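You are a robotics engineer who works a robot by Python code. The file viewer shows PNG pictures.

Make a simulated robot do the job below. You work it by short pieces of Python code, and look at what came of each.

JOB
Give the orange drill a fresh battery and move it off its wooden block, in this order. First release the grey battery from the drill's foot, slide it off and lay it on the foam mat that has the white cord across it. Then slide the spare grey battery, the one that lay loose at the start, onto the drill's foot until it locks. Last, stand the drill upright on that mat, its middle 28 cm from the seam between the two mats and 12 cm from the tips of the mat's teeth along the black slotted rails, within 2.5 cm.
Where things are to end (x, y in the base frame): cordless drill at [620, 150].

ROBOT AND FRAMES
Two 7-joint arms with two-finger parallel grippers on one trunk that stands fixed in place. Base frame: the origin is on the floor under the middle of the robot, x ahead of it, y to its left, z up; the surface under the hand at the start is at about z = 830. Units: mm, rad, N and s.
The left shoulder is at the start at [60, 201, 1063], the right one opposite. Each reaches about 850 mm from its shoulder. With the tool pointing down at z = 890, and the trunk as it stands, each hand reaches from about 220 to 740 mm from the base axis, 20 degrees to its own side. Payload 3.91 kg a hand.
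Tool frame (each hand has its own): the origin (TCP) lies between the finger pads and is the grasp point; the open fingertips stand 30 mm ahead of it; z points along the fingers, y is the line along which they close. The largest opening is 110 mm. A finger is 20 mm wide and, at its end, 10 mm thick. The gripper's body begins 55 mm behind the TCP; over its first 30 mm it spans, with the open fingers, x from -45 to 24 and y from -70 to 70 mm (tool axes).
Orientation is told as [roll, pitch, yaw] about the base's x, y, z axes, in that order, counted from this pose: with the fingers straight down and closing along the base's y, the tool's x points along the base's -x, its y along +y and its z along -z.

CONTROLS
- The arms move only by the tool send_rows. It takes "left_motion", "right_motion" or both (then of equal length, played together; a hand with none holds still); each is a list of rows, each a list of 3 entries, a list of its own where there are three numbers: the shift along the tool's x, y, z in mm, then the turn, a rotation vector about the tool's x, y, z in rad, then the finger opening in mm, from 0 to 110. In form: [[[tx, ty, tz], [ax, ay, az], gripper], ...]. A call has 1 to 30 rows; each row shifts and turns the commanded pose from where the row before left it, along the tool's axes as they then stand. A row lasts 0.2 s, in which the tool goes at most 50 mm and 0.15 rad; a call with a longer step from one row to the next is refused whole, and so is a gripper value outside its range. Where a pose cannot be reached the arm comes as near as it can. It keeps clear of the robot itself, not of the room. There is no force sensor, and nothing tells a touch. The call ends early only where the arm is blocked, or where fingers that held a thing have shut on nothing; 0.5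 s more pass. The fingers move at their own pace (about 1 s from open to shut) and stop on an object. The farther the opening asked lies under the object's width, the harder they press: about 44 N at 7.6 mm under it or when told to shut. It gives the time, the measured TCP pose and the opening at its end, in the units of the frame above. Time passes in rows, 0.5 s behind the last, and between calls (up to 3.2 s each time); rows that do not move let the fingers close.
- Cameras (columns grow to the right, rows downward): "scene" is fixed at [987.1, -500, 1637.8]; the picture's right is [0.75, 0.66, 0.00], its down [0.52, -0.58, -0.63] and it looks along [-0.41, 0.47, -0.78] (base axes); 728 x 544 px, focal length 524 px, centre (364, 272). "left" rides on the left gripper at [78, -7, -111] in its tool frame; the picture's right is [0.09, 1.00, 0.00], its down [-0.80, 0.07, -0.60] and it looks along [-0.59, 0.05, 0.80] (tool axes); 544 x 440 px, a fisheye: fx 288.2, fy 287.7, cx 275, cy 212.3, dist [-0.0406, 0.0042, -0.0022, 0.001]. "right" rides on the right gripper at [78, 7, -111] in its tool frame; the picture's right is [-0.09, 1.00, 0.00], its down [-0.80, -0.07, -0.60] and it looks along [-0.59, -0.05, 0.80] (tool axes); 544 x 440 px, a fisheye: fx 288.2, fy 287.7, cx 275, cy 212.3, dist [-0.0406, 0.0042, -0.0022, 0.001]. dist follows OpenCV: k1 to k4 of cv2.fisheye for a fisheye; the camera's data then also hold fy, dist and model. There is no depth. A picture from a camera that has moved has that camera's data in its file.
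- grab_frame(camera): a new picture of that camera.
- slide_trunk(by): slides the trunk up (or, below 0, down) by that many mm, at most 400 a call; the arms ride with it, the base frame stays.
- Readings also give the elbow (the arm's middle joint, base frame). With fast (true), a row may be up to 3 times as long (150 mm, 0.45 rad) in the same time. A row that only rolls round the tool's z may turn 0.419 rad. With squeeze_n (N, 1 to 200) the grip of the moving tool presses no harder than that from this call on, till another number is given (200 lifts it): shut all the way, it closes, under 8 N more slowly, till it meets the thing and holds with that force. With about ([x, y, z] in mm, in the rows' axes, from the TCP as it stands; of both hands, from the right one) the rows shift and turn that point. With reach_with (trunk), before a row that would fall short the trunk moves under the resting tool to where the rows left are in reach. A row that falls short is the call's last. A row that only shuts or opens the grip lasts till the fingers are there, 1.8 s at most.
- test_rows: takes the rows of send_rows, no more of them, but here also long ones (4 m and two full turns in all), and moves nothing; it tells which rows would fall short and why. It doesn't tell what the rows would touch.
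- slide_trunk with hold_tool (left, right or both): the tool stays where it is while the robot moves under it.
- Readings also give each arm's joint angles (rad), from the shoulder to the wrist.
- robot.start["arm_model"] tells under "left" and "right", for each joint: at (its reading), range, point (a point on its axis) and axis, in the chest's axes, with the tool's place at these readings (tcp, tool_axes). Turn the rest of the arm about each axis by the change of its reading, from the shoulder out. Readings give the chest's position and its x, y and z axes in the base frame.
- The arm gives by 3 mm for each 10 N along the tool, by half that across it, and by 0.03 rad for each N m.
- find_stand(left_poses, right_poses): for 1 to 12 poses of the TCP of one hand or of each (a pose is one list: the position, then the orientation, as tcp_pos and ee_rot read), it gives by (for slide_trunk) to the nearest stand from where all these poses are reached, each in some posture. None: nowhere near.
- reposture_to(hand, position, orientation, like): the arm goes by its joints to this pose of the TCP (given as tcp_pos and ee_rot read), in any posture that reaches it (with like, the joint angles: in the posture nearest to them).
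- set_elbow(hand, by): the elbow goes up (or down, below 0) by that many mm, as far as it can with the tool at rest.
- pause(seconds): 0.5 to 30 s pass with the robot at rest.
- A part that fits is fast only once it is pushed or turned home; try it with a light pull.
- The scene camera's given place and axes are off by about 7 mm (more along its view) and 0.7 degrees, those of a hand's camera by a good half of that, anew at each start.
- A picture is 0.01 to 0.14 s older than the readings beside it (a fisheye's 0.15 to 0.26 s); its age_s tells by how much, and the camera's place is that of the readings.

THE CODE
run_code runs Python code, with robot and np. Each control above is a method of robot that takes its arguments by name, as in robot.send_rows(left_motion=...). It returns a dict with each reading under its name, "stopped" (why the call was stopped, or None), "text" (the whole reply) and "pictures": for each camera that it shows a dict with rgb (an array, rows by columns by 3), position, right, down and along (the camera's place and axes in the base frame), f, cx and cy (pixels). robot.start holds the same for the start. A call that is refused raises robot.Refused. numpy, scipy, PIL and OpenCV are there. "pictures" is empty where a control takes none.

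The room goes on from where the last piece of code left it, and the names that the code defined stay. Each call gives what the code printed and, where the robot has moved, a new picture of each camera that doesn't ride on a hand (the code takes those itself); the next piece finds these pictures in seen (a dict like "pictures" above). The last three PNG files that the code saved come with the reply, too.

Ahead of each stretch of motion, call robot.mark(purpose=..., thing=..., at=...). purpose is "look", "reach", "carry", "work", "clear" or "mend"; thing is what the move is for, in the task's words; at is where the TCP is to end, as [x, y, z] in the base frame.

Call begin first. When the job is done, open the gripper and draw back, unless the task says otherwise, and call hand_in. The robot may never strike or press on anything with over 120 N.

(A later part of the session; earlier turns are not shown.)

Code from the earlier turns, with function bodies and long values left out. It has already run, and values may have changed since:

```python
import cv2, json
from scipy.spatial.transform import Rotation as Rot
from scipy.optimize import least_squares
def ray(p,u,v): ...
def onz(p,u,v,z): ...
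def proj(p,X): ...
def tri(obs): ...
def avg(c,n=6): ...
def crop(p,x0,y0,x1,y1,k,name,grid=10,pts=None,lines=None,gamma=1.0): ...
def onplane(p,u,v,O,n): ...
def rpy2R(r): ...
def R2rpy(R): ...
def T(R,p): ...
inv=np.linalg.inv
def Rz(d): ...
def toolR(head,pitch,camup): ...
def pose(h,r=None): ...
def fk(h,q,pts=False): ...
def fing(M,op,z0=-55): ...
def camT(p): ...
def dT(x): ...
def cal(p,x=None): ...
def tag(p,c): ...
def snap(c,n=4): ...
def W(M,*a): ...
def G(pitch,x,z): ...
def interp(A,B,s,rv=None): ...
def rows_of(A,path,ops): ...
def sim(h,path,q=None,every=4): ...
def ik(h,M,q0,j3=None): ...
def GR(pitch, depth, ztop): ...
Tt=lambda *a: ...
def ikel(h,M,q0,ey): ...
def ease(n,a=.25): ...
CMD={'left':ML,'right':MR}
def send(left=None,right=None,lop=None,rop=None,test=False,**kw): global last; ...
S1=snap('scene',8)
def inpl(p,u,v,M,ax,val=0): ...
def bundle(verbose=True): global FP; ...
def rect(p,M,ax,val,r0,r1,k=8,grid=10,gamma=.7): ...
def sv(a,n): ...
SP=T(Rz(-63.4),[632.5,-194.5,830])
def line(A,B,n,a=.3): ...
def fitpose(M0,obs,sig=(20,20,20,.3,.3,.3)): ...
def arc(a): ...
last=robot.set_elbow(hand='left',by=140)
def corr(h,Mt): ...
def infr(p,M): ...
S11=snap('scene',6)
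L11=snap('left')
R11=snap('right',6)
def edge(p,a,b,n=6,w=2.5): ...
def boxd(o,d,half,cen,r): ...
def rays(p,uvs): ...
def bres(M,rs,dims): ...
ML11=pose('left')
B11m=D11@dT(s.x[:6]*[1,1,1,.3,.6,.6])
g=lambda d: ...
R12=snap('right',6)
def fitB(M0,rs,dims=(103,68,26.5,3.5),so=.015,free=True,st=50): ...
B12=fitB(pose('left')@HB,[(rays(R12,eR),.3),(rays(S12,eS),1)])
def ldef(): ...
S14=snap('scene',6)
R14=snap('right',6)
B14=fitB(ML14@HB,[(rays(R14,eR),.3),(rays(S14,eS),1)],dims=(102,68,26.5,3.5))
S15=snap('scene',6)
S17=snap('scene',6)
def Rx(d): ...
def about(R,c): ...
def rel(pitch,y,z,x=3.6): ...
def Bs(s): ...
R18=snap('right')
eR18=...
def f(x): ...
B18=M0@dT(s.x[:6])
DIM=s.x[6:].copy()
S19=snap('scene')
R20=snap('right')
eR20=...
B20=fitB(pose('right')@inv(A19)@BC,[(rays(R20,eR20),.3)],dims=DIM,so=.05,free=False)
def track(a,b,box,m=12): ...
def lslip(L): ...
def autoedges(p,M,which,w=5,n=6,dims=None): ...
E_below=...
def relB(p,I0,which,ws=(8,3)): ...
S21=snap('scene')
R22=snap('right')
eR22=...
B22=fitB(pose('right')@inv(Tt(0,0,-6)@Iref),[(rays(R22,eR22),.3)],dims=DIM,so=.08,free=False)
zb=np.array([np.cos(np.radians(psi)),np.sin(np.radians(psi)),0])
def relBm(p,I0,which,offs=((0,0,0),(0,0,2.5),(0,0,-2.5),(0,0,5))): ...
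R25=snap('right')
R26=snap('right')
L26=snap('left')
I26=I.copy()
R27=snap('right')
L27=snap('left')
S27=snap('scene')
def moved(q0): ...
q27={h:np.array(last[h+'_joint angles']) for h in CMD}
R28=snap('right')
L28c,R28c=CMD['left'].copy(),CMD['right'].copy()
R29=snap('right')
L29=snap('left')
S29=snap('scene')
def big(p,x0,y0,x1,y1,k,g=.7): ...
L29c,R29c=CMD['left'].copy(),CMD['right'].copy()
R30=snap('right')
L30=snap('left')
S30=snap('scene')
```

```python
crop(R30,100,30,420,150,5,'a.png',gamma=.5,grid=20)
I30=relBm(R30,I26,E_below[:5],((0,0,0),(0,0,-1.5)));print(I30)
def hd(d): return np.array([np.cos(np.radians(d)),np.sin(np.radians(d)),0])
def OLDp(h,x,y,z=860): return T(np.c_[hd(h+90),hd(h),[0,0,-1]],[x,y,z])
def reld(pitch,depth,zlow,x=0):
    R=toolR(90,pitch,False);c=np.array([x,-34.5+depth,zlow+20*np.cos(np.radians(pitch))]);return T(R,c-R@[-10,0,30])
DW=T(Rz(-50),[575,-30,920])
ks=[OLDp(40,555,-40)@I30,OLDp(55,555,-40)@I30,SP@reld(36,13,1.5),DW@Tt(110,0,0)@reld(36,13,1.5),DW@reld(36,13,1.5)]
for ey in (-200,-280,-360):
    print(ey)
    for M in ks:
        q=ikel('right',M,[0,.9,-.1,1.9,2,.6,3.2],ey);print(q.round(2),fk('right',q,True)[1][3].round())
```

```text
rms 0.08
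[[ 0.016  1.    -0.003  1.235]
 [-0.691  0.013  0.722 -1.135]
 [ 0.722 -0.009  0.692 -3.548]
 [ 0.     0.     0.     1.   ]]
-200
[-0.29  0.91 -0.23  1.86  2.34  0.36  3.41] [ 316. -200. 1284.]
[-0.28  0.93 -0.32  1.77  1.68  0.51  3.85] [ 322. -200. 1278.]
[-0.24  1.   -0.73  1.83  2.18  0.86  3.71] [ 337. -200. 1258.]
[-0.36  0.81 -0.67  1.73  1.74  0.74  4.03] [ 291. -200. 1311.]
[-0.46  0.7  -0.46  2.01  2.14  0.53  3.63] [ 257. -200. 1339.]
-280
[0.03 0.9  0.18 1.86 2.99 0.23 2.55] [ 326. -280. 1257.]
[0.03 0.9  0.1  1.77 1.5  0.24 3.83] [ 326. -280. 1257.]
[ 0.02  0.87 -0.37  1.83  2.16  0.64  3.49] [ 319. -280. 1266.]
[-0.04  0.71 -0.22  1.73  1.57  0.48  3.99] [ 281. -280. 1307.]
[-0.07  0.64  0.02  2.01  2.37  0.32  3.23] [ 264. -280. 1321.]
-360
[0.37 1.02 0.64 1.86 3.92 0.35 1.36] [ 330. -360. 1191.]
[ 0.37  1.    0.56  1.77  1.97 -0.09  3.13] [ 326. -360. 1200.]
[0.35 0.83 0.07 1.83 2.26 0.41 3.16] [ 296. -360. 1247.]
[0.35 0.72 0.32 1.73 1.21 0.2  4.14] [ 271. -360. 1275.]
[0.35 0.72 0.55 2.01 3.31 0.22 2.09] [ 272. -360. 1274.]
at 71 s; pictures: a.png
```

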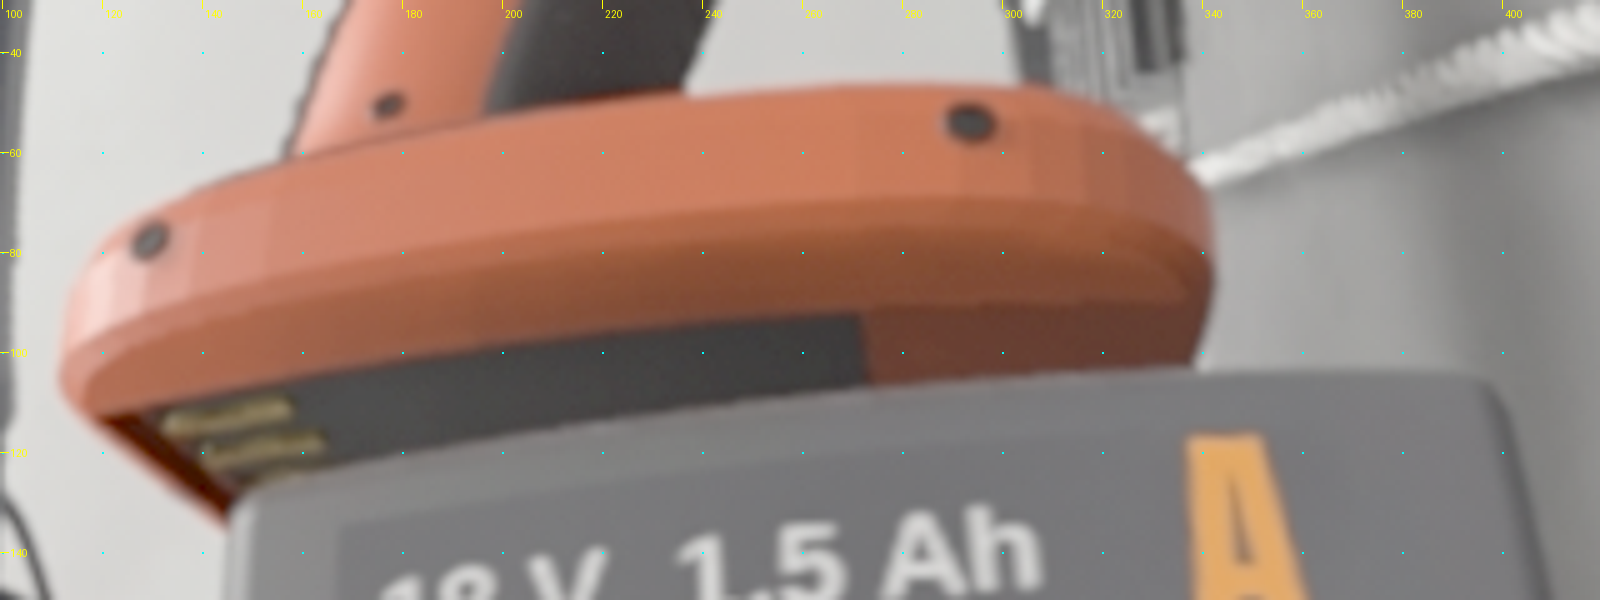

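```python
from scipy.spatial import cKDTree
def boxpts(*bs,st=8):
    return np.vstack([np.stack(np.meshgrid(*[np.linspace(a,b,max(2,int((b-a)/st)+1)) for a,b in bx]),-1).reshape(-1,3) for bx in bs])
def handpts(op): return boxpts([(-24,24),(-70,70),(-105,-55)],[(-45,-24),(-17,17),(-95,-60)],[(-38,38),(-38,38),(-245,-105)],[(30,100),(-20,20),(-150,-111)],[(-10,10),(op/2,op/2+15),(-55,30)],[(-10,10),(-op/2-15,-op/2),(-55,30)])
BATP=boxpts([(-51,57),(-34.5,34.5),(0,31)]);DRP=boxpts([(-54,55),(-35,35),(30,55)],[(-45,25),(-30,30),(55,135)],[(-80,111),(-28,28),(135,196)])
def Wp(M,P): return P@M[:3,:3].T+M[:3,3]
def gap(a,b): return round(cKDTree(a).query(b)[0].min())
DW=T(Rz(-52),[560,50,935]);HBn=inv(ML11)@B11m@Tt(0,0,-2.7)
OLD=OLDp(110,555,-75);Rold=OLD@I30;Lw=DW@inv(HBn)
A,Bq=CMD['left'],CMD['right'];n=22
def sm(t): t=np.clip(t,0,1);return t*t*(3-2*t)
pl=[];pr=[]
for t in (np.arange(n)+1)/n:
    M=interp(A,Lw,np.interp(t,np.linspace(.05,1,21),np.r_[0,ease(20,.15)]));M[:3,3]=A[:3,3]+(Lw-A)[:3,3]*[sm(t),sm(t),sm(t*1.6)]+np.array([0,35,0])*np.sin(np.pi*t);pl.append(M)
    u=sm((t-.12)/.8);M=interp(Bq,Rold,u);M[:3,3]=Bq[:3,3]+(Tt(0,0,8)@Rold-Bq)[:3,3]*[sm((t-.2)/.75),sm((t-.05)*1.5),sm((t-.45)/.55)];pr.append(M)
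SPP=Wp(SP,BATP)
for a,b in list(zip(pl,pr))[1::2]:
    Lp=np.vstack([Wp(a,handpts(57)),Wp(a@HBn,DRP)]);Rp=np.vstack([Wp(b,handpts(104)),Wp(b@inv(I30),BATP)]);print(gap(Lp,Rp),gap(Rp,SPP),Lp[:,2].min().round(),Rp[:,2].min().round())
sim('left',pl,every=6);q=sim('right',pr,every=6);send(pl,pr,test=True)
```

```text
10 121 832.0 850.0
16 122 851.0 851.0
18 121 879.0 850.0
20 115 913.0 848.0
31 102 933.0 850.0
53 85 943.0 852.0
67 63 944.0 851.0
79 42 944.0 849.0
90 28 950.0 845.0
82 19 960.0 840.0
71 15 965.0 837.0
5 [-0.24  0.89 -0.13  1.01  0.09  1.55  0.45] 0.0 [[316.0, 217.0, 1285.0], [610.0, 150.0, 1205.0]]
11 [-0.26  0.53 -0.04  1.32 -0.01  1.15  0.02] 0.0 [[228.0, 261.0, 1351.0], [521.0, 171.0, 1293.0]]
17 [-0.02  0.37  0.21  1.67  0.19  0.59 -0.7 ] 0.0 [[183.0, 308.0, 1360.0], [454.0, 195.0, 1254.0]]
21 [ 0.2   0.4   0.46  1.76  0.39  0.41 -1.14] 0.0 [[189.0, 333.0, 1347.0], [442.0, 196.0, 1226.0]]
5 [ 0.11  0.92 -0.17  2.13  1.59  1.27  1.7 ] 0.0 [[329.0, -299.0, 1245.0], [348.0, -238.0, 939.0]]
11 [-0.13  0.79 -0.36  1.87  1.26  1.03  2.85] 0.0 [[300.0, -253.0, 1296.0], [443.0, -245.0, 1018.0]]
17 [-0.24  1.09 -0.55  1.27  0.93  1.34  3.83] 0.0 [[353.0, -186.0, 1233.0], [583.0, -220.0, 1025.0]]
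21 [-0.22  1.17 -0.56  1.15  0.91  1.4   3.92] 0.0 [[365.0, -181.0, 1210.0], [604.0, -216.0, 1013.0]]
right hand would fall short: row 14, 15, 16, 17, 18, 19, 20 (row 14: joint 7 at its end (1 is at the shoulder); short by 13.0 mm and 0.105 rad; another posture of the arm reaches the last pose; with reach_with the robot looks for a place from which the rows are in reach)
at 71 s; pictures: scene
```

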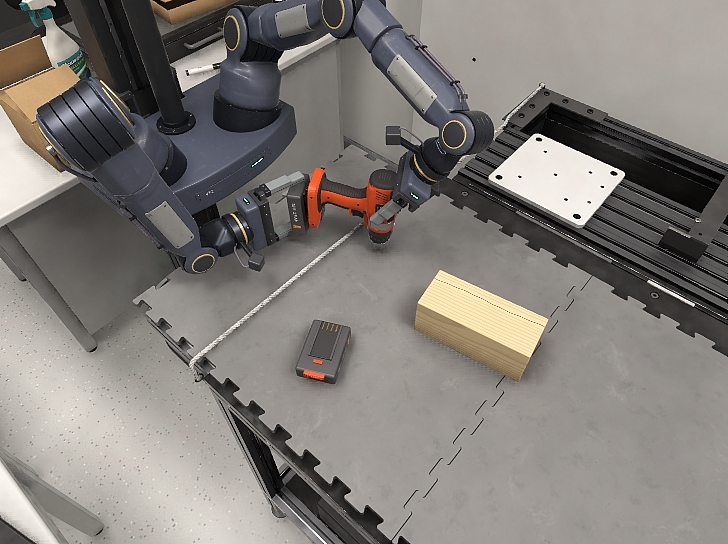

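```python
OLD=OLDp(35,560,-68);Rold=OLD@I30
Rb1=T(interp(Bq,T(toolR(60,20,True),[0,0,0]),.9)[:3,:3],[420,-110,965])
pr=[]
for t in (np.arange(n)+1)/n:
    M=interp(Bq,Rb1,sm((t-.2)/.8));M[:3,3]=Bq[:3,3]+(Rb1-Bq)[:3,3]*[sm((t-.4)/.6),sm((t-.05)*1.2),sm((t-.2)/.8)];pr.append(M)
for a,b in list(zip(pl,pr))[1::3]:
    Lp=np.vstack([Wp(a,handpts(57)),Wp(a@HBn,DRP)]);Rp=np.vstack([Wp(b,handpts(104)),Wp(b@inv(I30),BATP)]);print(gap(Lp,Rp),gap(Rp,SPP),Lp[:,2].min().round(),Rp[:,2].min().round())
q1=sim('right',pr,every=11)
Rab=Tt(-15,-10,55)@Rold
q2=ikel('right',Rab,[-.2,.8,-.2,1.9,-.5,-.3,.1],-215);print(q2)
for s in np.linspace(0,1,11):
    b=fk('right',q1+(q2-q1)*s);Rp=np.vstack([Wp(b,handpts(104)),Wp(b@inv(I30),BATP)]);print(b[:3,3].round(),gap(Lp,Rp),gap(Rp,SPP),Rp[:,2].min().round())
sim('right',[Rold,Rold@Tt(0,0,-50),SP@reld(36,13,1.5)@Tt(0,0,-40),SP@reld(36,13,1.5),DW@Tt(110,0,0)@reld(36,13,1.5),DW@reld(36,13,1.5)],q2,1)
print(gap(Wp(Rold,handpts(110)),SPP),gap(Wp(SP@reld(36,13,1.5),handpts(110)),Wp(OLD,BATP)),gap(Wp(DW@reld(36,13,1.5),handpts(110)),Wp(OLD,BATP)))
send(pl,pr,test=True)
```

```text
10 121 832.0 850.0
22 121 864.0 850.0
50 131 913.0 855.0
88 146 939.0 866.0
118 142 944.0 885.0
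127 131 946.0 906.0
122 126 960.0 923.0
10 [ 0.13  0.81 -0.24  2.16  1.49  1.27  1.24] 0.0 [[305.0, -312.0, 1270.0], [345.0, -270.0, 963.0]]
21 [ 0.05  0.55 -0.3   2.24  1.59  1.03  0.44] 0.0 [[238.0, -309.0, 1330.0], [332.0, -282.0, 1033.0]]
[-0.357  0.72  -0.325  1.961 -0.938 -0.314  0.471]
[ 420. -110.  965.] 120 126 927.0
[ 391. -103.  931.] 138 140 895.0
[ 372. -113.  900.] 156 150 862.0
[ 366. -133.  874.] 177 149 827.0
[ 376. -156.  856.] 189 139 800.0
[ 400. -176.  847.] 185 121 787.0
[ 435. -185.  849.] 173 92 788.0
[ 473. -180.  860.] 146 68 802.0
[ 508. -158.  877.] 115 37 825.0
[ 533. -123.  898.] 85 6 854.0
[543. -78. 919.] 53 41 884.0
0 [-0.38  0.92 -0.39  1.88 -0.81 -0.44  0.4 ] 0.0 [[311.0, -178.0, 1290.0], [437.0, -152.0, 1005.0]]
1 [-0.38  0.76 -0.41  2.02 -0.87 -0.42  0.4 ] 0.0 [[278.0, -203.0, 1322.0], [407.0, -173.0, 1040.0]]
2 [-0.05  0.78 -0.49  1.94 -1.04 -0.71  0.4 ] 0.0 [[300.0, -272.0, 1292.0], [409.0, -306.0, 1001.0]]
3 [-0.05  0.89 -0.46  1.83 -0.98 -0.69  0.41] 0.0 [[324.0, -260.0, 1267.0], [438.0, -292.0, 978.0]]
4 [-0.32  0.71 -0.3   1.83 -1.18 -0.38  0.66] 0.0 [[270.0, -225.0, 1327.0], [456.0, -171.0, 1083.0]]
5 [-0.69  0.74 -0.43  2.01 -0.6  -0.42  0.33] 0.0 [[237.0, -151.0, 1347.0], [389.0, -84.0, 1083.0]]
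24 20 77
every row is in reach
at 71 s; pictures: scene
```

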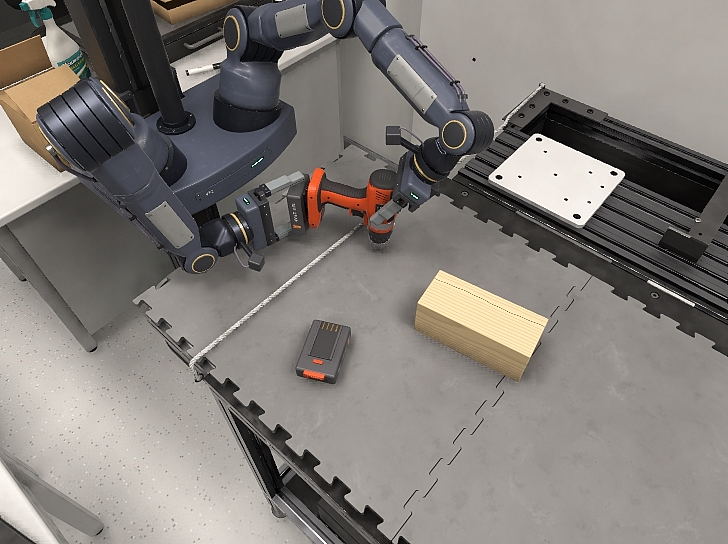

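```python
def ikpos(h,q,p):
    q=np.array(q,float)
    for _ in range(30):
        e=fk(h,q)[:3,3]-p
        if np.linalg.norm(e)<.02:break
        J=np.array([(fk(h,q+1e-5*np.eye(7)[i])[:3,3]-p-e)/1e-5 for i in (0,1,3)]).T;d=-np.linalg.solve(J,e);q[[0,1,3]]+=d*min(1,.2/np.abs(d).max())
    return q
OLD=OLDp(33,562,-62);Rold=OLD@I30;Rab=Tt(-8,-5,25)@Rold
q0=np.array(last['right_joint angles']);q2=ikel('right',Rab,q2,-215)
N=36;ts=(np.arange(N)+1)/N;pr=[];pl=[];qs=[]
for t in ts:
    u=np.interp(t,np.linspace(.05,1,41),np.r_[0,ease(40,.1)])
    p=Bq[:3,3]+(Rab-Bq)[:3,3]*[sm((t-.35)/.65),sm(t),sm((t-.55)/.45)]+np.array([0,-85,40])*sm(t/.35)*sm((1-t)/.45)
    q=ikpos('right',q0+(q2-q0)*u,p+(fk('right',q0)-Bq)[:3,3]*(1-u));qs.append(q);M=fk('right',q);M[:3,3]=p;pr.append(M)
    t=min(1,t*N/24);M=interp(A,Lw,np.interp(t,np.linspace(.05,1,21),np.r_[0,ease(20,.15)]));M[:3,3]=A[:3,3]+(Lw-A)[:3,3]*[sm(t),sm(t),sm(t*1.6)]+np.array([0,35,0])*np.sin(np.pi*t);pl.append(M)
pr[-1]=Rab
print(max(np.linalg.norm(x[1]) for x in rows_of(Bq,pr,0)))
for a,b,q in list(zip(pl,pr,qs))[::3]:
    Lp=np.vstack([Wp(a,handpts(57)),Wp(a@HBn,DRP)]);Rp=np.vstack([Wp(b,handpts(104)),Wp(b@inv(I30),BATP)]);print(b[:3,3].round(),gap(Lp,Rp),gap(Rp,SPP),Lp[:,2].min().round(),Rp[:,2].min().round(),Rp[:,0].min().round(),q.round(2))
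sim('right',pr,every=6)
send(pl[:24]+pl[25::2],pr[:24]+pr[25::2],test=True)
```

```text
0.15706481428617128
[393. -29. 921.] 9 122 825.0 851.0 298.0 [ 0.14  0.98 -0.13  2.13  1.6   1.34  1.53]
[393. -49. 930.] 26 132 848.0 860.0 293.0 [ 0.18  0.9  -0.13  2.15  1.55  1.3   1.49]
[393. -81. 944.] 60 147 885.0 873.0 299.0 [ 0.2   0.72 -0.14  2.15  1.35  1.15  1.37]
[ 393. -110.  956.] 112 148 928.0 895.0 302.0 [ 0.18  0.53 -0.15  2.14  1.14  0.99  1.24]
[ 393. -124.  960.] 144 142 943.0 912.0 306.0 [ 0.09  0.42 -0.16  2.13  0.92  0.83  1.1 ]
[ 402. -129.  960.] 139 136 943.0 918.0 315.0 [-0.03  0.36 -0.17  2.12  0.71  0.67  0.97]
[ 422. -134.  960.] 125 131 948.0 900.0 318.0 [-0.14  0.35 -0.18  2.11  0.49  0.5   0.83]
[ 449. -134.  957.] 99 125 961.0 888.0 317.0 [-0.22  0.38 -0.19  2.09  0.28  0.34  0.7 ]
[ 480. -122.  943.] 66 96 965.0 876.0 328.0 [-0.28  0.48 -0.2   2.06  0.06  0.18  0.57]
[ 509. -103.  924.] 49 52 965.0 864.0 346.0 [-0.32  0.6  -0.21  2.01 -0.15  0.02  0.43]
[534. -84. 905.] 53 29 965.0 856.0 356.0 [-0.32  0.71 -0.22  1.97 -0.37 -0.14  0.3 ]
[549. -70. 892.] 58 33 965.0 854.0 359.0 [-0.3   0.79 -0.23  1.94 -0.56 -0.28  0.18]
5 [ 0.11  0.8  -0.24  2.14  1.46  1.27  1.41] 0.0 [[302.0, -308.0, 1274.0], [351.0, -268.0, 968.0]]
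11 [-0.06  0.47 -0.38  2.13  1.08  0.96  1.09] 0.0 [[215.0, -295.0, 1349.0], [363.0, -290.0, 1074.0]]
17 [-0.28  0.37 -0.38  2.11  0.69  0.6   0.77] 0.0 [[178.0, -277.0, 1370.0], [373.0, -241.0, 1129.0]]
23 [-0.37  0.46 -0.33  2.07  0.37  0.25  0.39] 0.0 [[200.0, -254.0, 1366.0], [388.0, -190.0, 1126.0]]
29 [-0.28  0.67 -0.16  1.98  0.04 -0.08 -0.01] 0.0 [[264.0, -238.0, 1331.0], [414.0, -148.0, 1072.0]]
35 [-0.13  0.8  -0.03  1.93 -0.3  -0.26 -0.25] 0.0 [[301.0, -253.0, 1295.0], [428.0, -147.0, 1030.0]]
every row is in reach
at 71 s; pictures: scene
```

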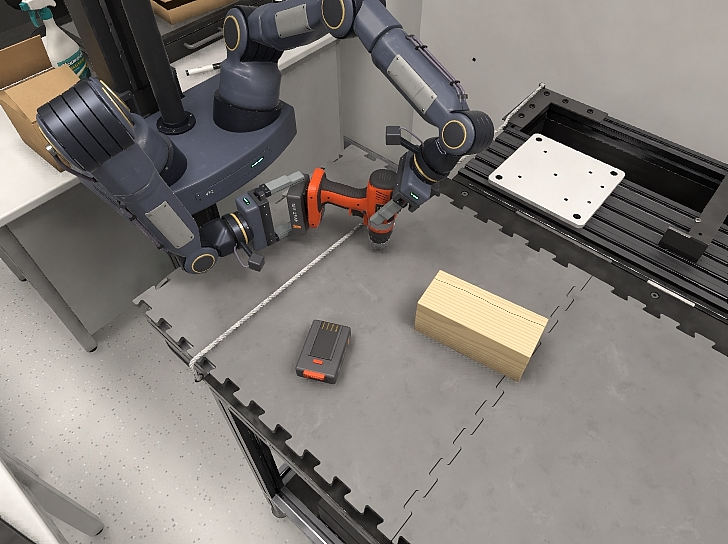

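```python
N=39;ts=(np.arange(N)+1)/N;pr=[];pl=[]
for t in ts:
    u=np.interp(t,np.linspace(.05,1,41),np.r_[0,ease(40,.1)])
    p=Bq[:3,3]+(Rab-Bq)[:3,3]*[sm((t-.35)/.65),sm(t),sm((t-.55)/.45)]+np.array([0,-85,40])*sm(t/.35)*sm((1-t)/.45)
    q=ikpos('right',q0+(q2-q0)*u,p+(fk('right',q0)-Bq)[:3,3]*(1-u));M=fk('right',q);M[:3,3]=p;pr.append(M)
    t=min(1,t*N/24);M=interp(A,Lw,np.interp(t,np.linspace(.05,1,21),np.r_[0,ease(20,.15)]));M[:3,3]=A[:3,3]+(Lw-A)[:3,3]*[sm(t),sm(t),sm(t*1.6)]+np.array([0,35,0])*np.sin(np.pi*t);pl.append(M)
pr[-1]=Rab
robot.mark(purpose='carry',thing='old grey battery',at=Rold[:3,3].round().tolist())
r=send(pl[:24],pr[:24])
R31=snap('right');L31=snap('left')
send(right=pr[24:]+[Rold,Rold@Tt(0,0,-50),SP@reld(36,13,1.5)@Tt(0,0,-40),SP@reld(36,13,1.5),DW@Tt(110,0,0)@reld(36,13,1.5),DW@reld(36,13,1.5)],test=True)
sv(np.hstack([(255*(x['rgb']/255.)**.7).astype(np.uint8) for x in (L31,R31)]),'a.png')
```

```text
time: 76.5
left_tcp_pos: [547.1, 62.5, 1109.2]
left_ee_rot: [-0.014, -0.977, -0.891]
left_opening: 56.7
left_joint angles: [0.223, 0.398, 0.487, 1.765, 0.398, 0.403, -1.154]
left_elbow: [190.2, 336.5, 1342.1]
right_tcp_pos: [450.1, -134.7, 957.9]
right_ee_rot: [0.507, 0.084, -0.916]
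right_opening: 104.5
right_joint angles: [-0.358, 0.393, -0.351, 2.091, 0.438, 0.356, 0.541]
right_elbow: [180.8, -265.8, 1373.4]
left joints allow a turn about the tool's z of: [3.142, -4.712]
right joints allow a turn about the tool's z of: [3.142, -4.887]
trunk travel left (down, up): [-507.0, 83.0]
chest position: [2.8, 1.0, 1062.6]
chest axes: [[1.0, 0.0, -0.0023], [0.0, 1.0, -0.0001], [0.0023, 0.0001, 1.0]]
left err(tool) [-0.1 -0.9  1.1] [ 0.43 -0.59 -0.21]
right err(tool) [-0.2 -0.1 -2.1] [ 0.05 -0.1   0.1 ]
every row is in reach
at 76 s; pictures: scene, a.png
```

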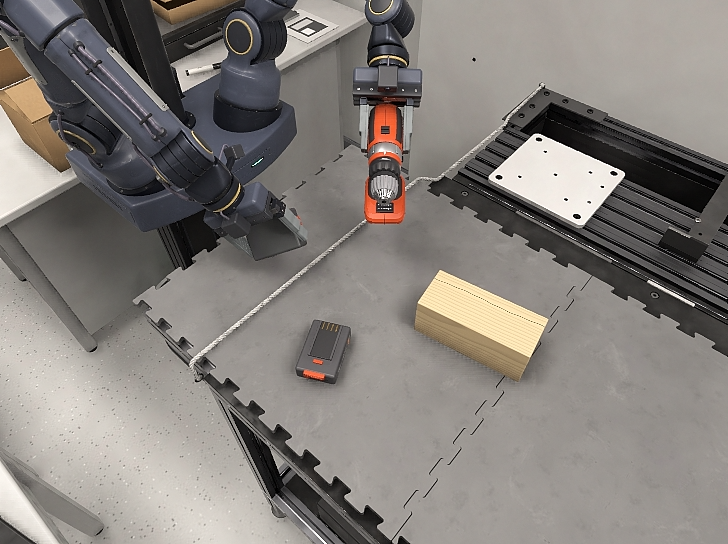

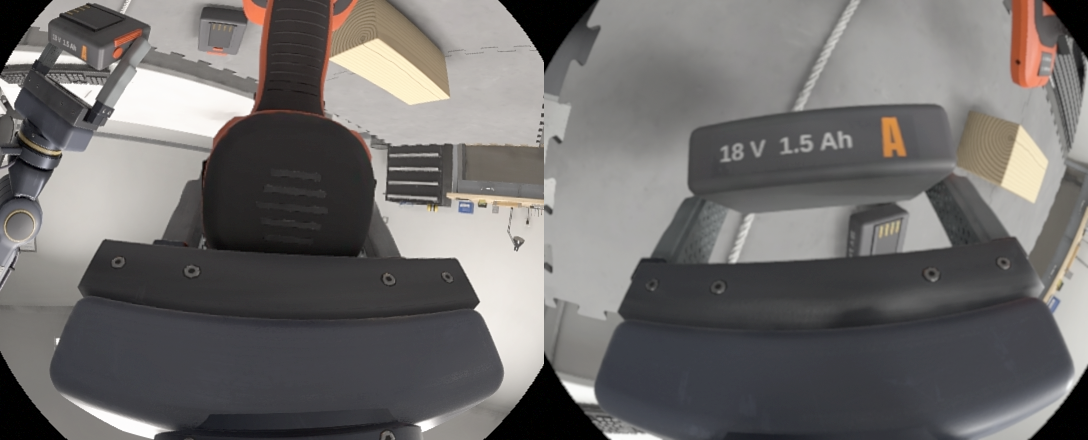

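```python
S31=snap('scene');L31b=snap('left');R31b=snap('right')
print(track(L31,L31b,(255,165,338,235),8),track(L31,L31b,(240,0,360,40),4))
sv(np.hstack([big(L31,35,0,165,100,7,.6),big(R31,455,0,525,100,7)]),'a.png')
crop(S31,345,85,425,235,7,'b.png',gamma=.7)
sv(np.hstack([big(x,170,0,410,270,2,.5) for x in (L11,L30,L31b)]),'c.png')
```

```text
(0.0, 0.0, 0.99) (0.0, 0.0, 1.0)
at 76 s; pictures: a.png, b.png, c.png
```

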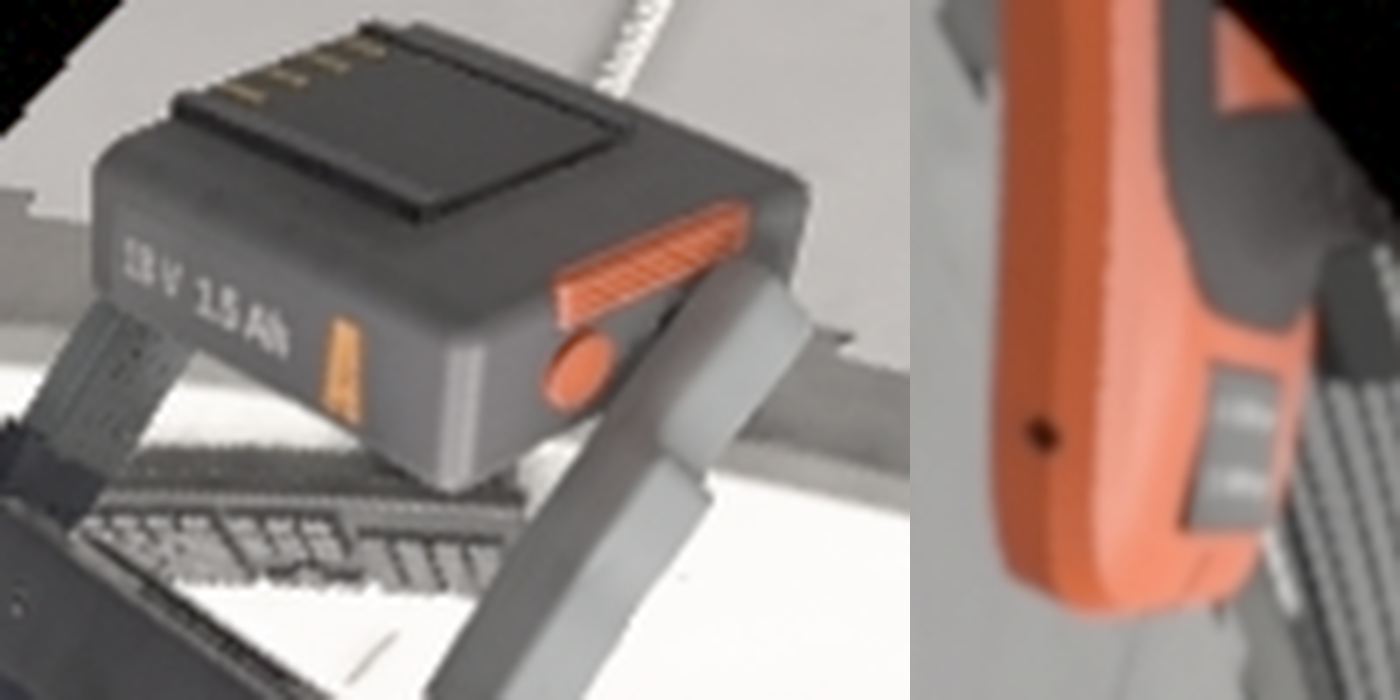

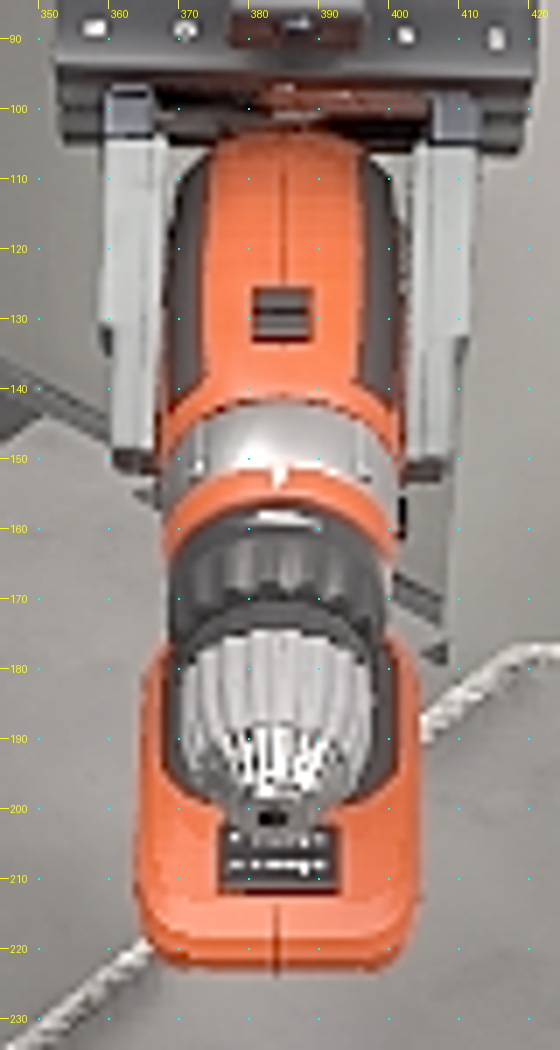

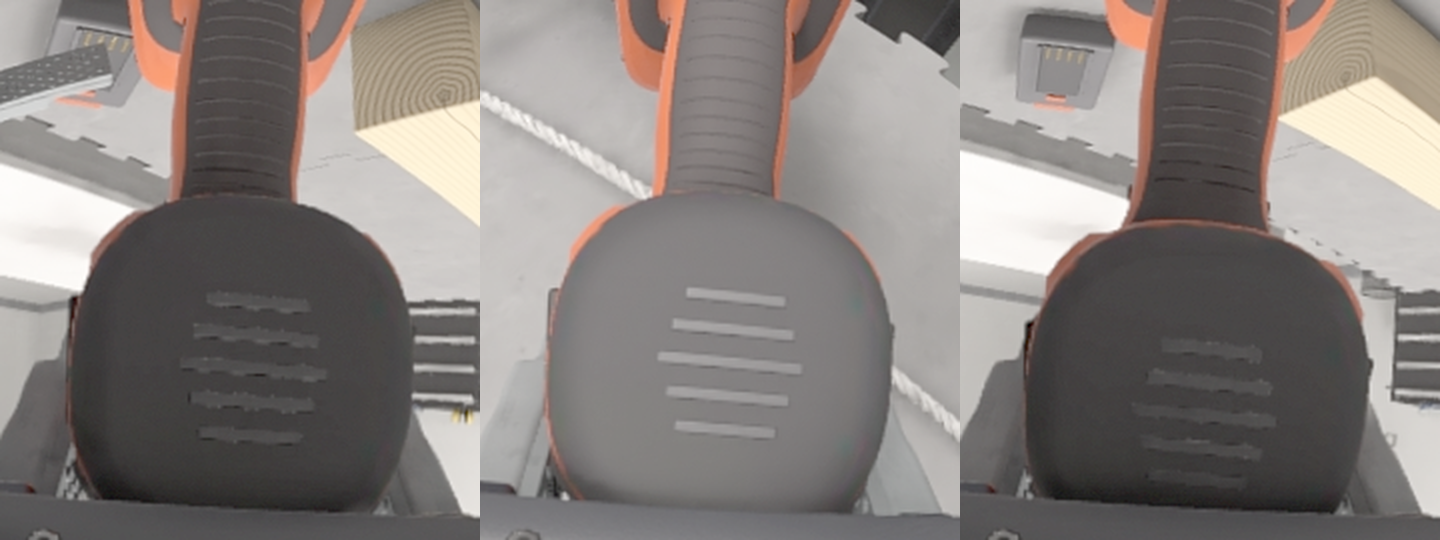

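```python
eR14=np.vstack([edge(R14,(169,204),(175.5,216),3),edge(R14,(197,225),(363,213.5),8),edge(R14,(383,193),(381,202),3)])
eR11=np.vstack([edge(R11,(193.5,156),(199.5,172),4),edge(R11,(215,178.7),(345,170),8),edge(R11,(362,147),(359,163),4)])
eR12=np.vstack([edge(R12,(182,168),(188.5,185),4),edge(R12,(205,191.5),(350,181.5),8),edge(R12,(365.5,151),(362.3,173),4)])
V=[(R11,eR11,B11m,[(210,137.3),(339,128.5),(226.7,75.4),(323.5,151),(322,169.6)]),(R12,eR12,B12,[(197.3,143.7),(338.3,132.2),(215.8,77),(322,159.2),(321,180.5)]),(R14,eR14,B14,[(184.2,172),(357,159.2),None,(335,189.8),(333,213.4)]),
(R18,eR18,B18,[(175,93.7),(355.5,80.7),(218,64),(341.5,122.7),(345.8,162.7)]),(R20,eR20,B20,[(177.3,103.5),(358.3,86.3),(219.3,71.3),(346.2,129.8),(351.3,169.8)]),(R22,eR22,B22,[(175.5,92.3),(353,70),(215.7,62.5),(343.8,112),(350.5,150)])]
RS=[rays(v[0],v[1]) for v in V];CS=[cal(v[0]) for v in V]
F0=np.array([[-36.4,-35.5,39],[33.8,-35.5,39.3],[-24,-17,65],[27,-34.6,21],[27,-34.6,5]])
def f(x):
    F=x[:15].reshape(5,3);r=[(F[3:,1]+34.6)/.1,[(F[0,1]-F[1,1])/.5,(F[0,2]-F[1,2])/.3]]
    for i,v in enumerate(V):
        d=x[15+6*i:21+6*i];M=v[2]@dT(d);r+=[bres(M,RS[i],DIM)/.2,d[3:]/.015]
        for k,uv in enumerate(v[3]):
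            if uv: r.append((proj(CS[i],W(M,*F[k]))[0]-uv)/.4)
    return np.concatenate(r)
s=least_squares(f,np.r_[F0.ravel(),np.zeros(36)],x_scale=np.r_[np.ones(15),np.tile([1,1,1,.01,.01,.01],6)]);FS=s.x[:15].reshape(5,3);print(FS,np.sqrt(np.mean(s.fun**2)));print(s.x[15:].reshape(6,6)*[1,1,1,57.3,57.3,57.3])
B11n=B11m@dT(s.x[15:21])
F2={'label':inpl(S11,365,240.7,B11n,2,49),'tip':inpl(S11,369.5,229,B11n,2,164),'Y':inpl(S11,365,181.5,B11n,2,190),'sw':inpl(S11,362.5,159.3,B11n,2,196),'ribR':inpl(L11,261.5,183,B11n,0,-80),'ribL':inpl(L11,333,188.5,B11n,0,-80)};print(F2)
HB11=inv(ML11)@B11n
D31=fitpose(pose('left')@HB11,[(S31,F2['label'],(384.5,207.3)),(S31,F2['tip'],(383.5,201.3)),(S31,F2['Y'],(384.3,152.3)),(S31,F2['sw'],(384.8,129.3)),(L31b,F2['ribR'],(257,205)),(L31b,F2['ribL'],(327.5,211)),(R31,FS[1],(473.8,62))],(30,3,30,.02,.3,.02))
HB31=inv(pose('left'))@D31;print(inv(HB31))
```

```text
[[-35.599 -36.617  38.226]
 [ 33.652 -36.514  38.42 ]
 [-23.865 -17.202  64.978]
 [ 26.376 -34.803  20.79 ]
 [ 26.25  -34.937   5.776]] 0.8424523626058744
[[-0.151 -0.736  1.768  0.536  0.805  0.177]
 [-0.359 -0.131  0.644  0.485  1.047  0.855]
 [-0.343  0.437  1.437  2.502  1.465  1.311]
 [ 0.022  0.056  0.064 -0.155 -0.005 -0.261]
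 [-0.006 -0.079  0.023 -0.055  0.013 -0.46 ]
 [-0.011 -0.065  0.011 -0.036 -0.027 -0.289]]
{'label': array([33.1,  0.5, 49. ]), 'tip': array([110.7,   1. , 164. ]), 'Y': array([ 36.9,   0.9, 190. ]), 'sw': array([ -7.2,   0.9, 196. ]), 'ribR': array([-80. ,  -7.8, 162.6]), 'ribL': array([-80. ,  11.8, 162.4])}
fit [-23.9   3.8  -2.9] [1.1  8.74 0.65] [-0.7 -0.6 -0.2  0.4 -0.   1.   0.   0.3 -0.9 -0.3  1.   0.3  0.5  0.3]
[[ -0.424   0.008   0.906 -23.507]
 [ -0.023   1.     -0.02    0.448]
 [ -0.905  -0.029  -0.424 171.318]
 [  0.      0.      0.      1.   ]]
at 76 s; pictures: none, as the robot has not moved
```

```python
Lw=DW@inv(HB31);rest=pr[24:-2]+[interp(Rab,Rold,s) for s in (.15,.5,.8,.95,1)]
A=CMD['left'];pl2=[interp(A,Lw,sm((i+1)/12)) for i in range(len(rest))]
print([gap(np.vstack([Wp(a,handpts(57)),Wp(a@HB31,DRP)]),np.vstack([Wp(b,handpts(104)),Wp(b@inv(I30),BATP)])) for a,b in zip(pl2,rest)])
r=send(pl2,rest)
R32=snap('right');L32=snap('left');S32=snap('scene')
print(track(L31,L32,(255,165,338,235),8),track(R31,R32,(170,135,240,170),8),track(R31,R32,(332,112,368,162),8))
sv(np.hstack([(255*(x['rgb']/255.)**.7).astype(np.uint8) for x in (L32,R32)]),'a.png');crop(S32,240,190,440,390,5,'b.png',gamma=.8,grid=20)
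```

```text
[91, 82, 73, 64, 55, 50, 47, 48, 50, 54, 58, 59, 58, 54, 53, 53, 54, 54]
time: 80.2
left_tcp_pos: [545.5, 67.8, 1107.2]
left_ee_rot: [-0.083, -1.137, -0.842]
left_opening: 56.7
left_joint angles: [0.536, 0.485, 0.803, 1.838, 0.648, 0.302, -1.499]
left_elbow: [194.7, 378.1, 1316.7]
right_tcp_pos: [559.3, -62.4, 866.8]
right_ee_rot: [0.016, -0.806, 0.55]
right_opening: 104.5
right_joint angles: [-0.136, 0.866, -0.047, 1.89, -0.321, -0.3, -0.222]
right_elbow: [314.4, -244.2, 1283.5]
left joints allow a turn about the tool's z of: [2.967, -4.887]
right joints allow a turn about the tool's z of: [5.76, -4.712]
trunk travel left (down, up): [-507.0, 83.0]
chest position: [2.0, 1.0, 1062.4]
chest axes: [[1.0, 0.0, -0.0025], [0.0, 1.0, -0.0003], [0.0025, 0.0003, 1.0]]
left err(tool) [-1.  -0.9  0.1] [ 0.21 -0.29 -0.27]
right err(tool) [-1.4 -0.1 -3.2] [-0.04  0.06  0.12]
(-8.0, 8.0, 0.7) (0.125, 0.0, 0.95) (0.125, 0.5, 0.95)
at 80 s; pictures: scene, a.png, b.png
```

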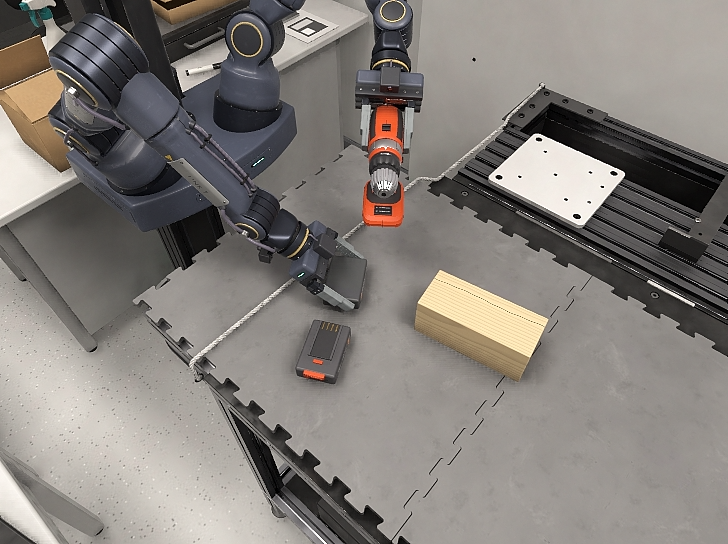

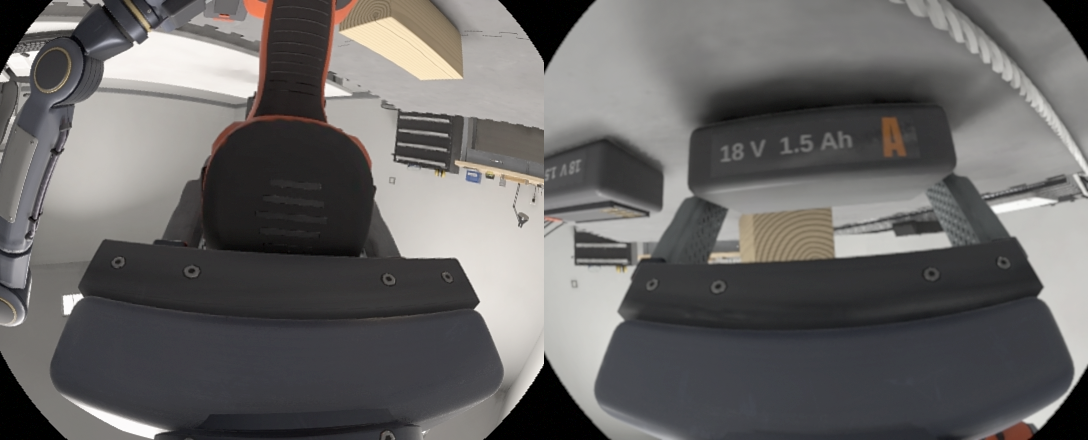

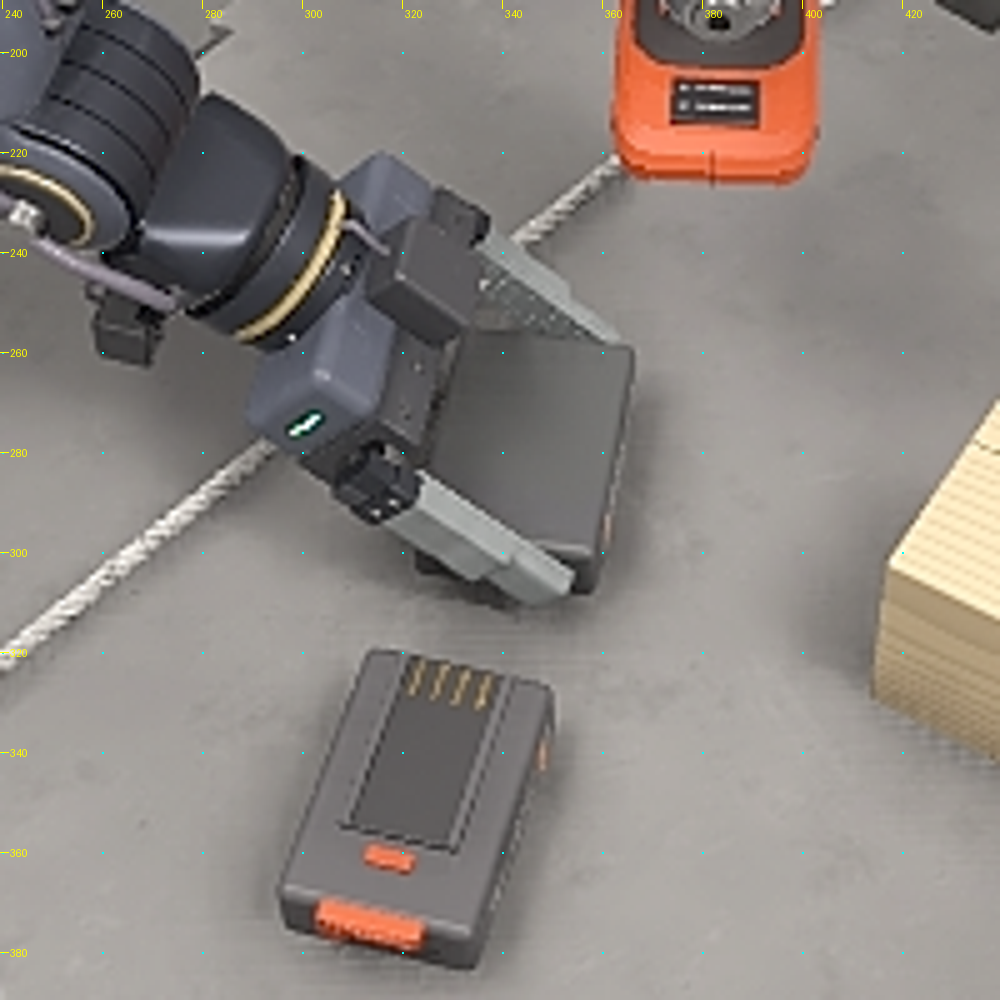

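```python
Gs=reld(36,10.5,2)
A=CMD['right'];A1=A@Tt(0,2.6,-.8);A2=A1@Tt(0,0,-52);Rp_=SP@Tt(1,0,.5)@Gs@Tt(0,0,-24)
robot.mark(purpose='clear',thing='old grey battery',at=A2[:3,3].round().tolist())
p1=[A@Tt(0,0,-.5),A@Tt(0,1.5,-.8),A1,A1]+[interp(A1,A2,s) for s in (.08,.3,.65,1)]
La=CMD['left'];Lb=DW@about(Rot.from_euler('y',9,degrees=True).as_matrix(),[-10,0,163])@inv(HB31)
r=send([interp(La,Lb,s) for s in ease(8)],p1,rop=110)
S33=snap('scene');print('old battery shift',track(S32,S33,(345,285,368,300),10))
p2=[Tt(*(np.array([-15,-5,10])*np.sin(np.pi*s)))@interp(A2,Rp_,s) for s in ease(9)]
print([(gap(Wp(b,handpts(110)),SPP),gap(Wp(b,handpts(110)),Wp(OLD,BATP))) for b in p2])
robot.mark(purpose='reach',thing='spare grey battery',at=(SP@Gs)[:3,3].round().tolist())
r=send(right=p2)
R33=snap('right');L33=snap('left');S33=snap('scene')
sv(np.hstack([big(x,170,0,410,270,2,.5) for x in (L31b,L32,L33)]),'c.png');crop(R33,100,100,450,270,4,'a.png',gamma=.6);crop(S33,220,220,420,400,5,'b.png',gamma=.8,grid=20)
```

```text
time: 82.3
left_tcp_pos: [547.3, 66.2, 1108.9]
left_ee_rot: [-0.076, -0.983, -0.851]
left_opening: 56.7
left_joint angles: [0.255, 0.407, 0.501, 1.754, 0.442, 0.442, -1.19]
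left_elbow: [190.0, 337.7, 1344.6]
right_tcp_pos: [526.5, -81.6, 902.5]
right_ee_rot: [0.016, -0.806, 0.55]
right_opening: 110.0
right_joint angles: [-0.122, 0.707, -0.038, 2.033, -0.335, -0.283, -0.222]
right_elbow: [277.5, -261.5, 1312.1]
left joints allow a turn about the tool's z of: [2.967, -4.712]
right joints allow a turn about the tool's z of: [5.76, -4.712]
trunk travel left (down, up): [-507.0, 83.0]
chest position: [1.8, 0.9, 1062.3]
chest axes: [[1.0, 0.0001, -0.0023], [-0.0001, 1.0, -0.0002], [0.0023, 0.0002, 1.0]]
left err(tool) [-1.3 -0.5  0.9] [ 0.53 -0.46 -0.49]
right err(tool) [-0.9 -1.1 -2.5] [-0.04  0.06  0.12]
old battery shift (-1.875, -0.375, 0.68)
[(28, 13), (16, 13), (14, 17), (19, 22), (21, 24), (19, 23), (14, 18), (10, 25), (9, 29)]
time: 85.0
left_tcp_pos: [545.8, 66.2, 1109.6]
left_ee_rot: [-0.076, -0.983, -0.853]
left_opening: 56.7
left_joint angles: [0.257, 0.403, 0.503, 1.758, 0.443, 0.442, -1.194]
left_elbow: [186.6, 338.5, 1343.3]
right_tcp_pos: [567.1, -228.2, 873.9]
right_ee_rot: [0.0, -0.936, 0.465]
right_opening: 110.0
right_joint angles: [0.483, 0.759, 0.211, 1.906, -0.859, -0.353, -0.075]
right_elbow: [267.6, -387.7, 1254.9]
right joints allow a turn about the tool's z of: [6.109, -4.538]
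trunk travel left (down, up): [-507.0, 83.0]
chest position: [1.9, 0.5, 1062.4]
chest axes: [[1.0, 0.0, -0.0024], [0.0, 1.0, 0.0002], [0.0024, -0.0002, 1.0]]
left err(tool) [-1.3 -1.7 -0.2] [ 0.63 -0.46 -0.42]
right err(tool) [-1.3  0.2 -0.9] [-0.03  0.37 -0.03]
at 85 s; pictures: scene, c.png, a.png, b.png
```

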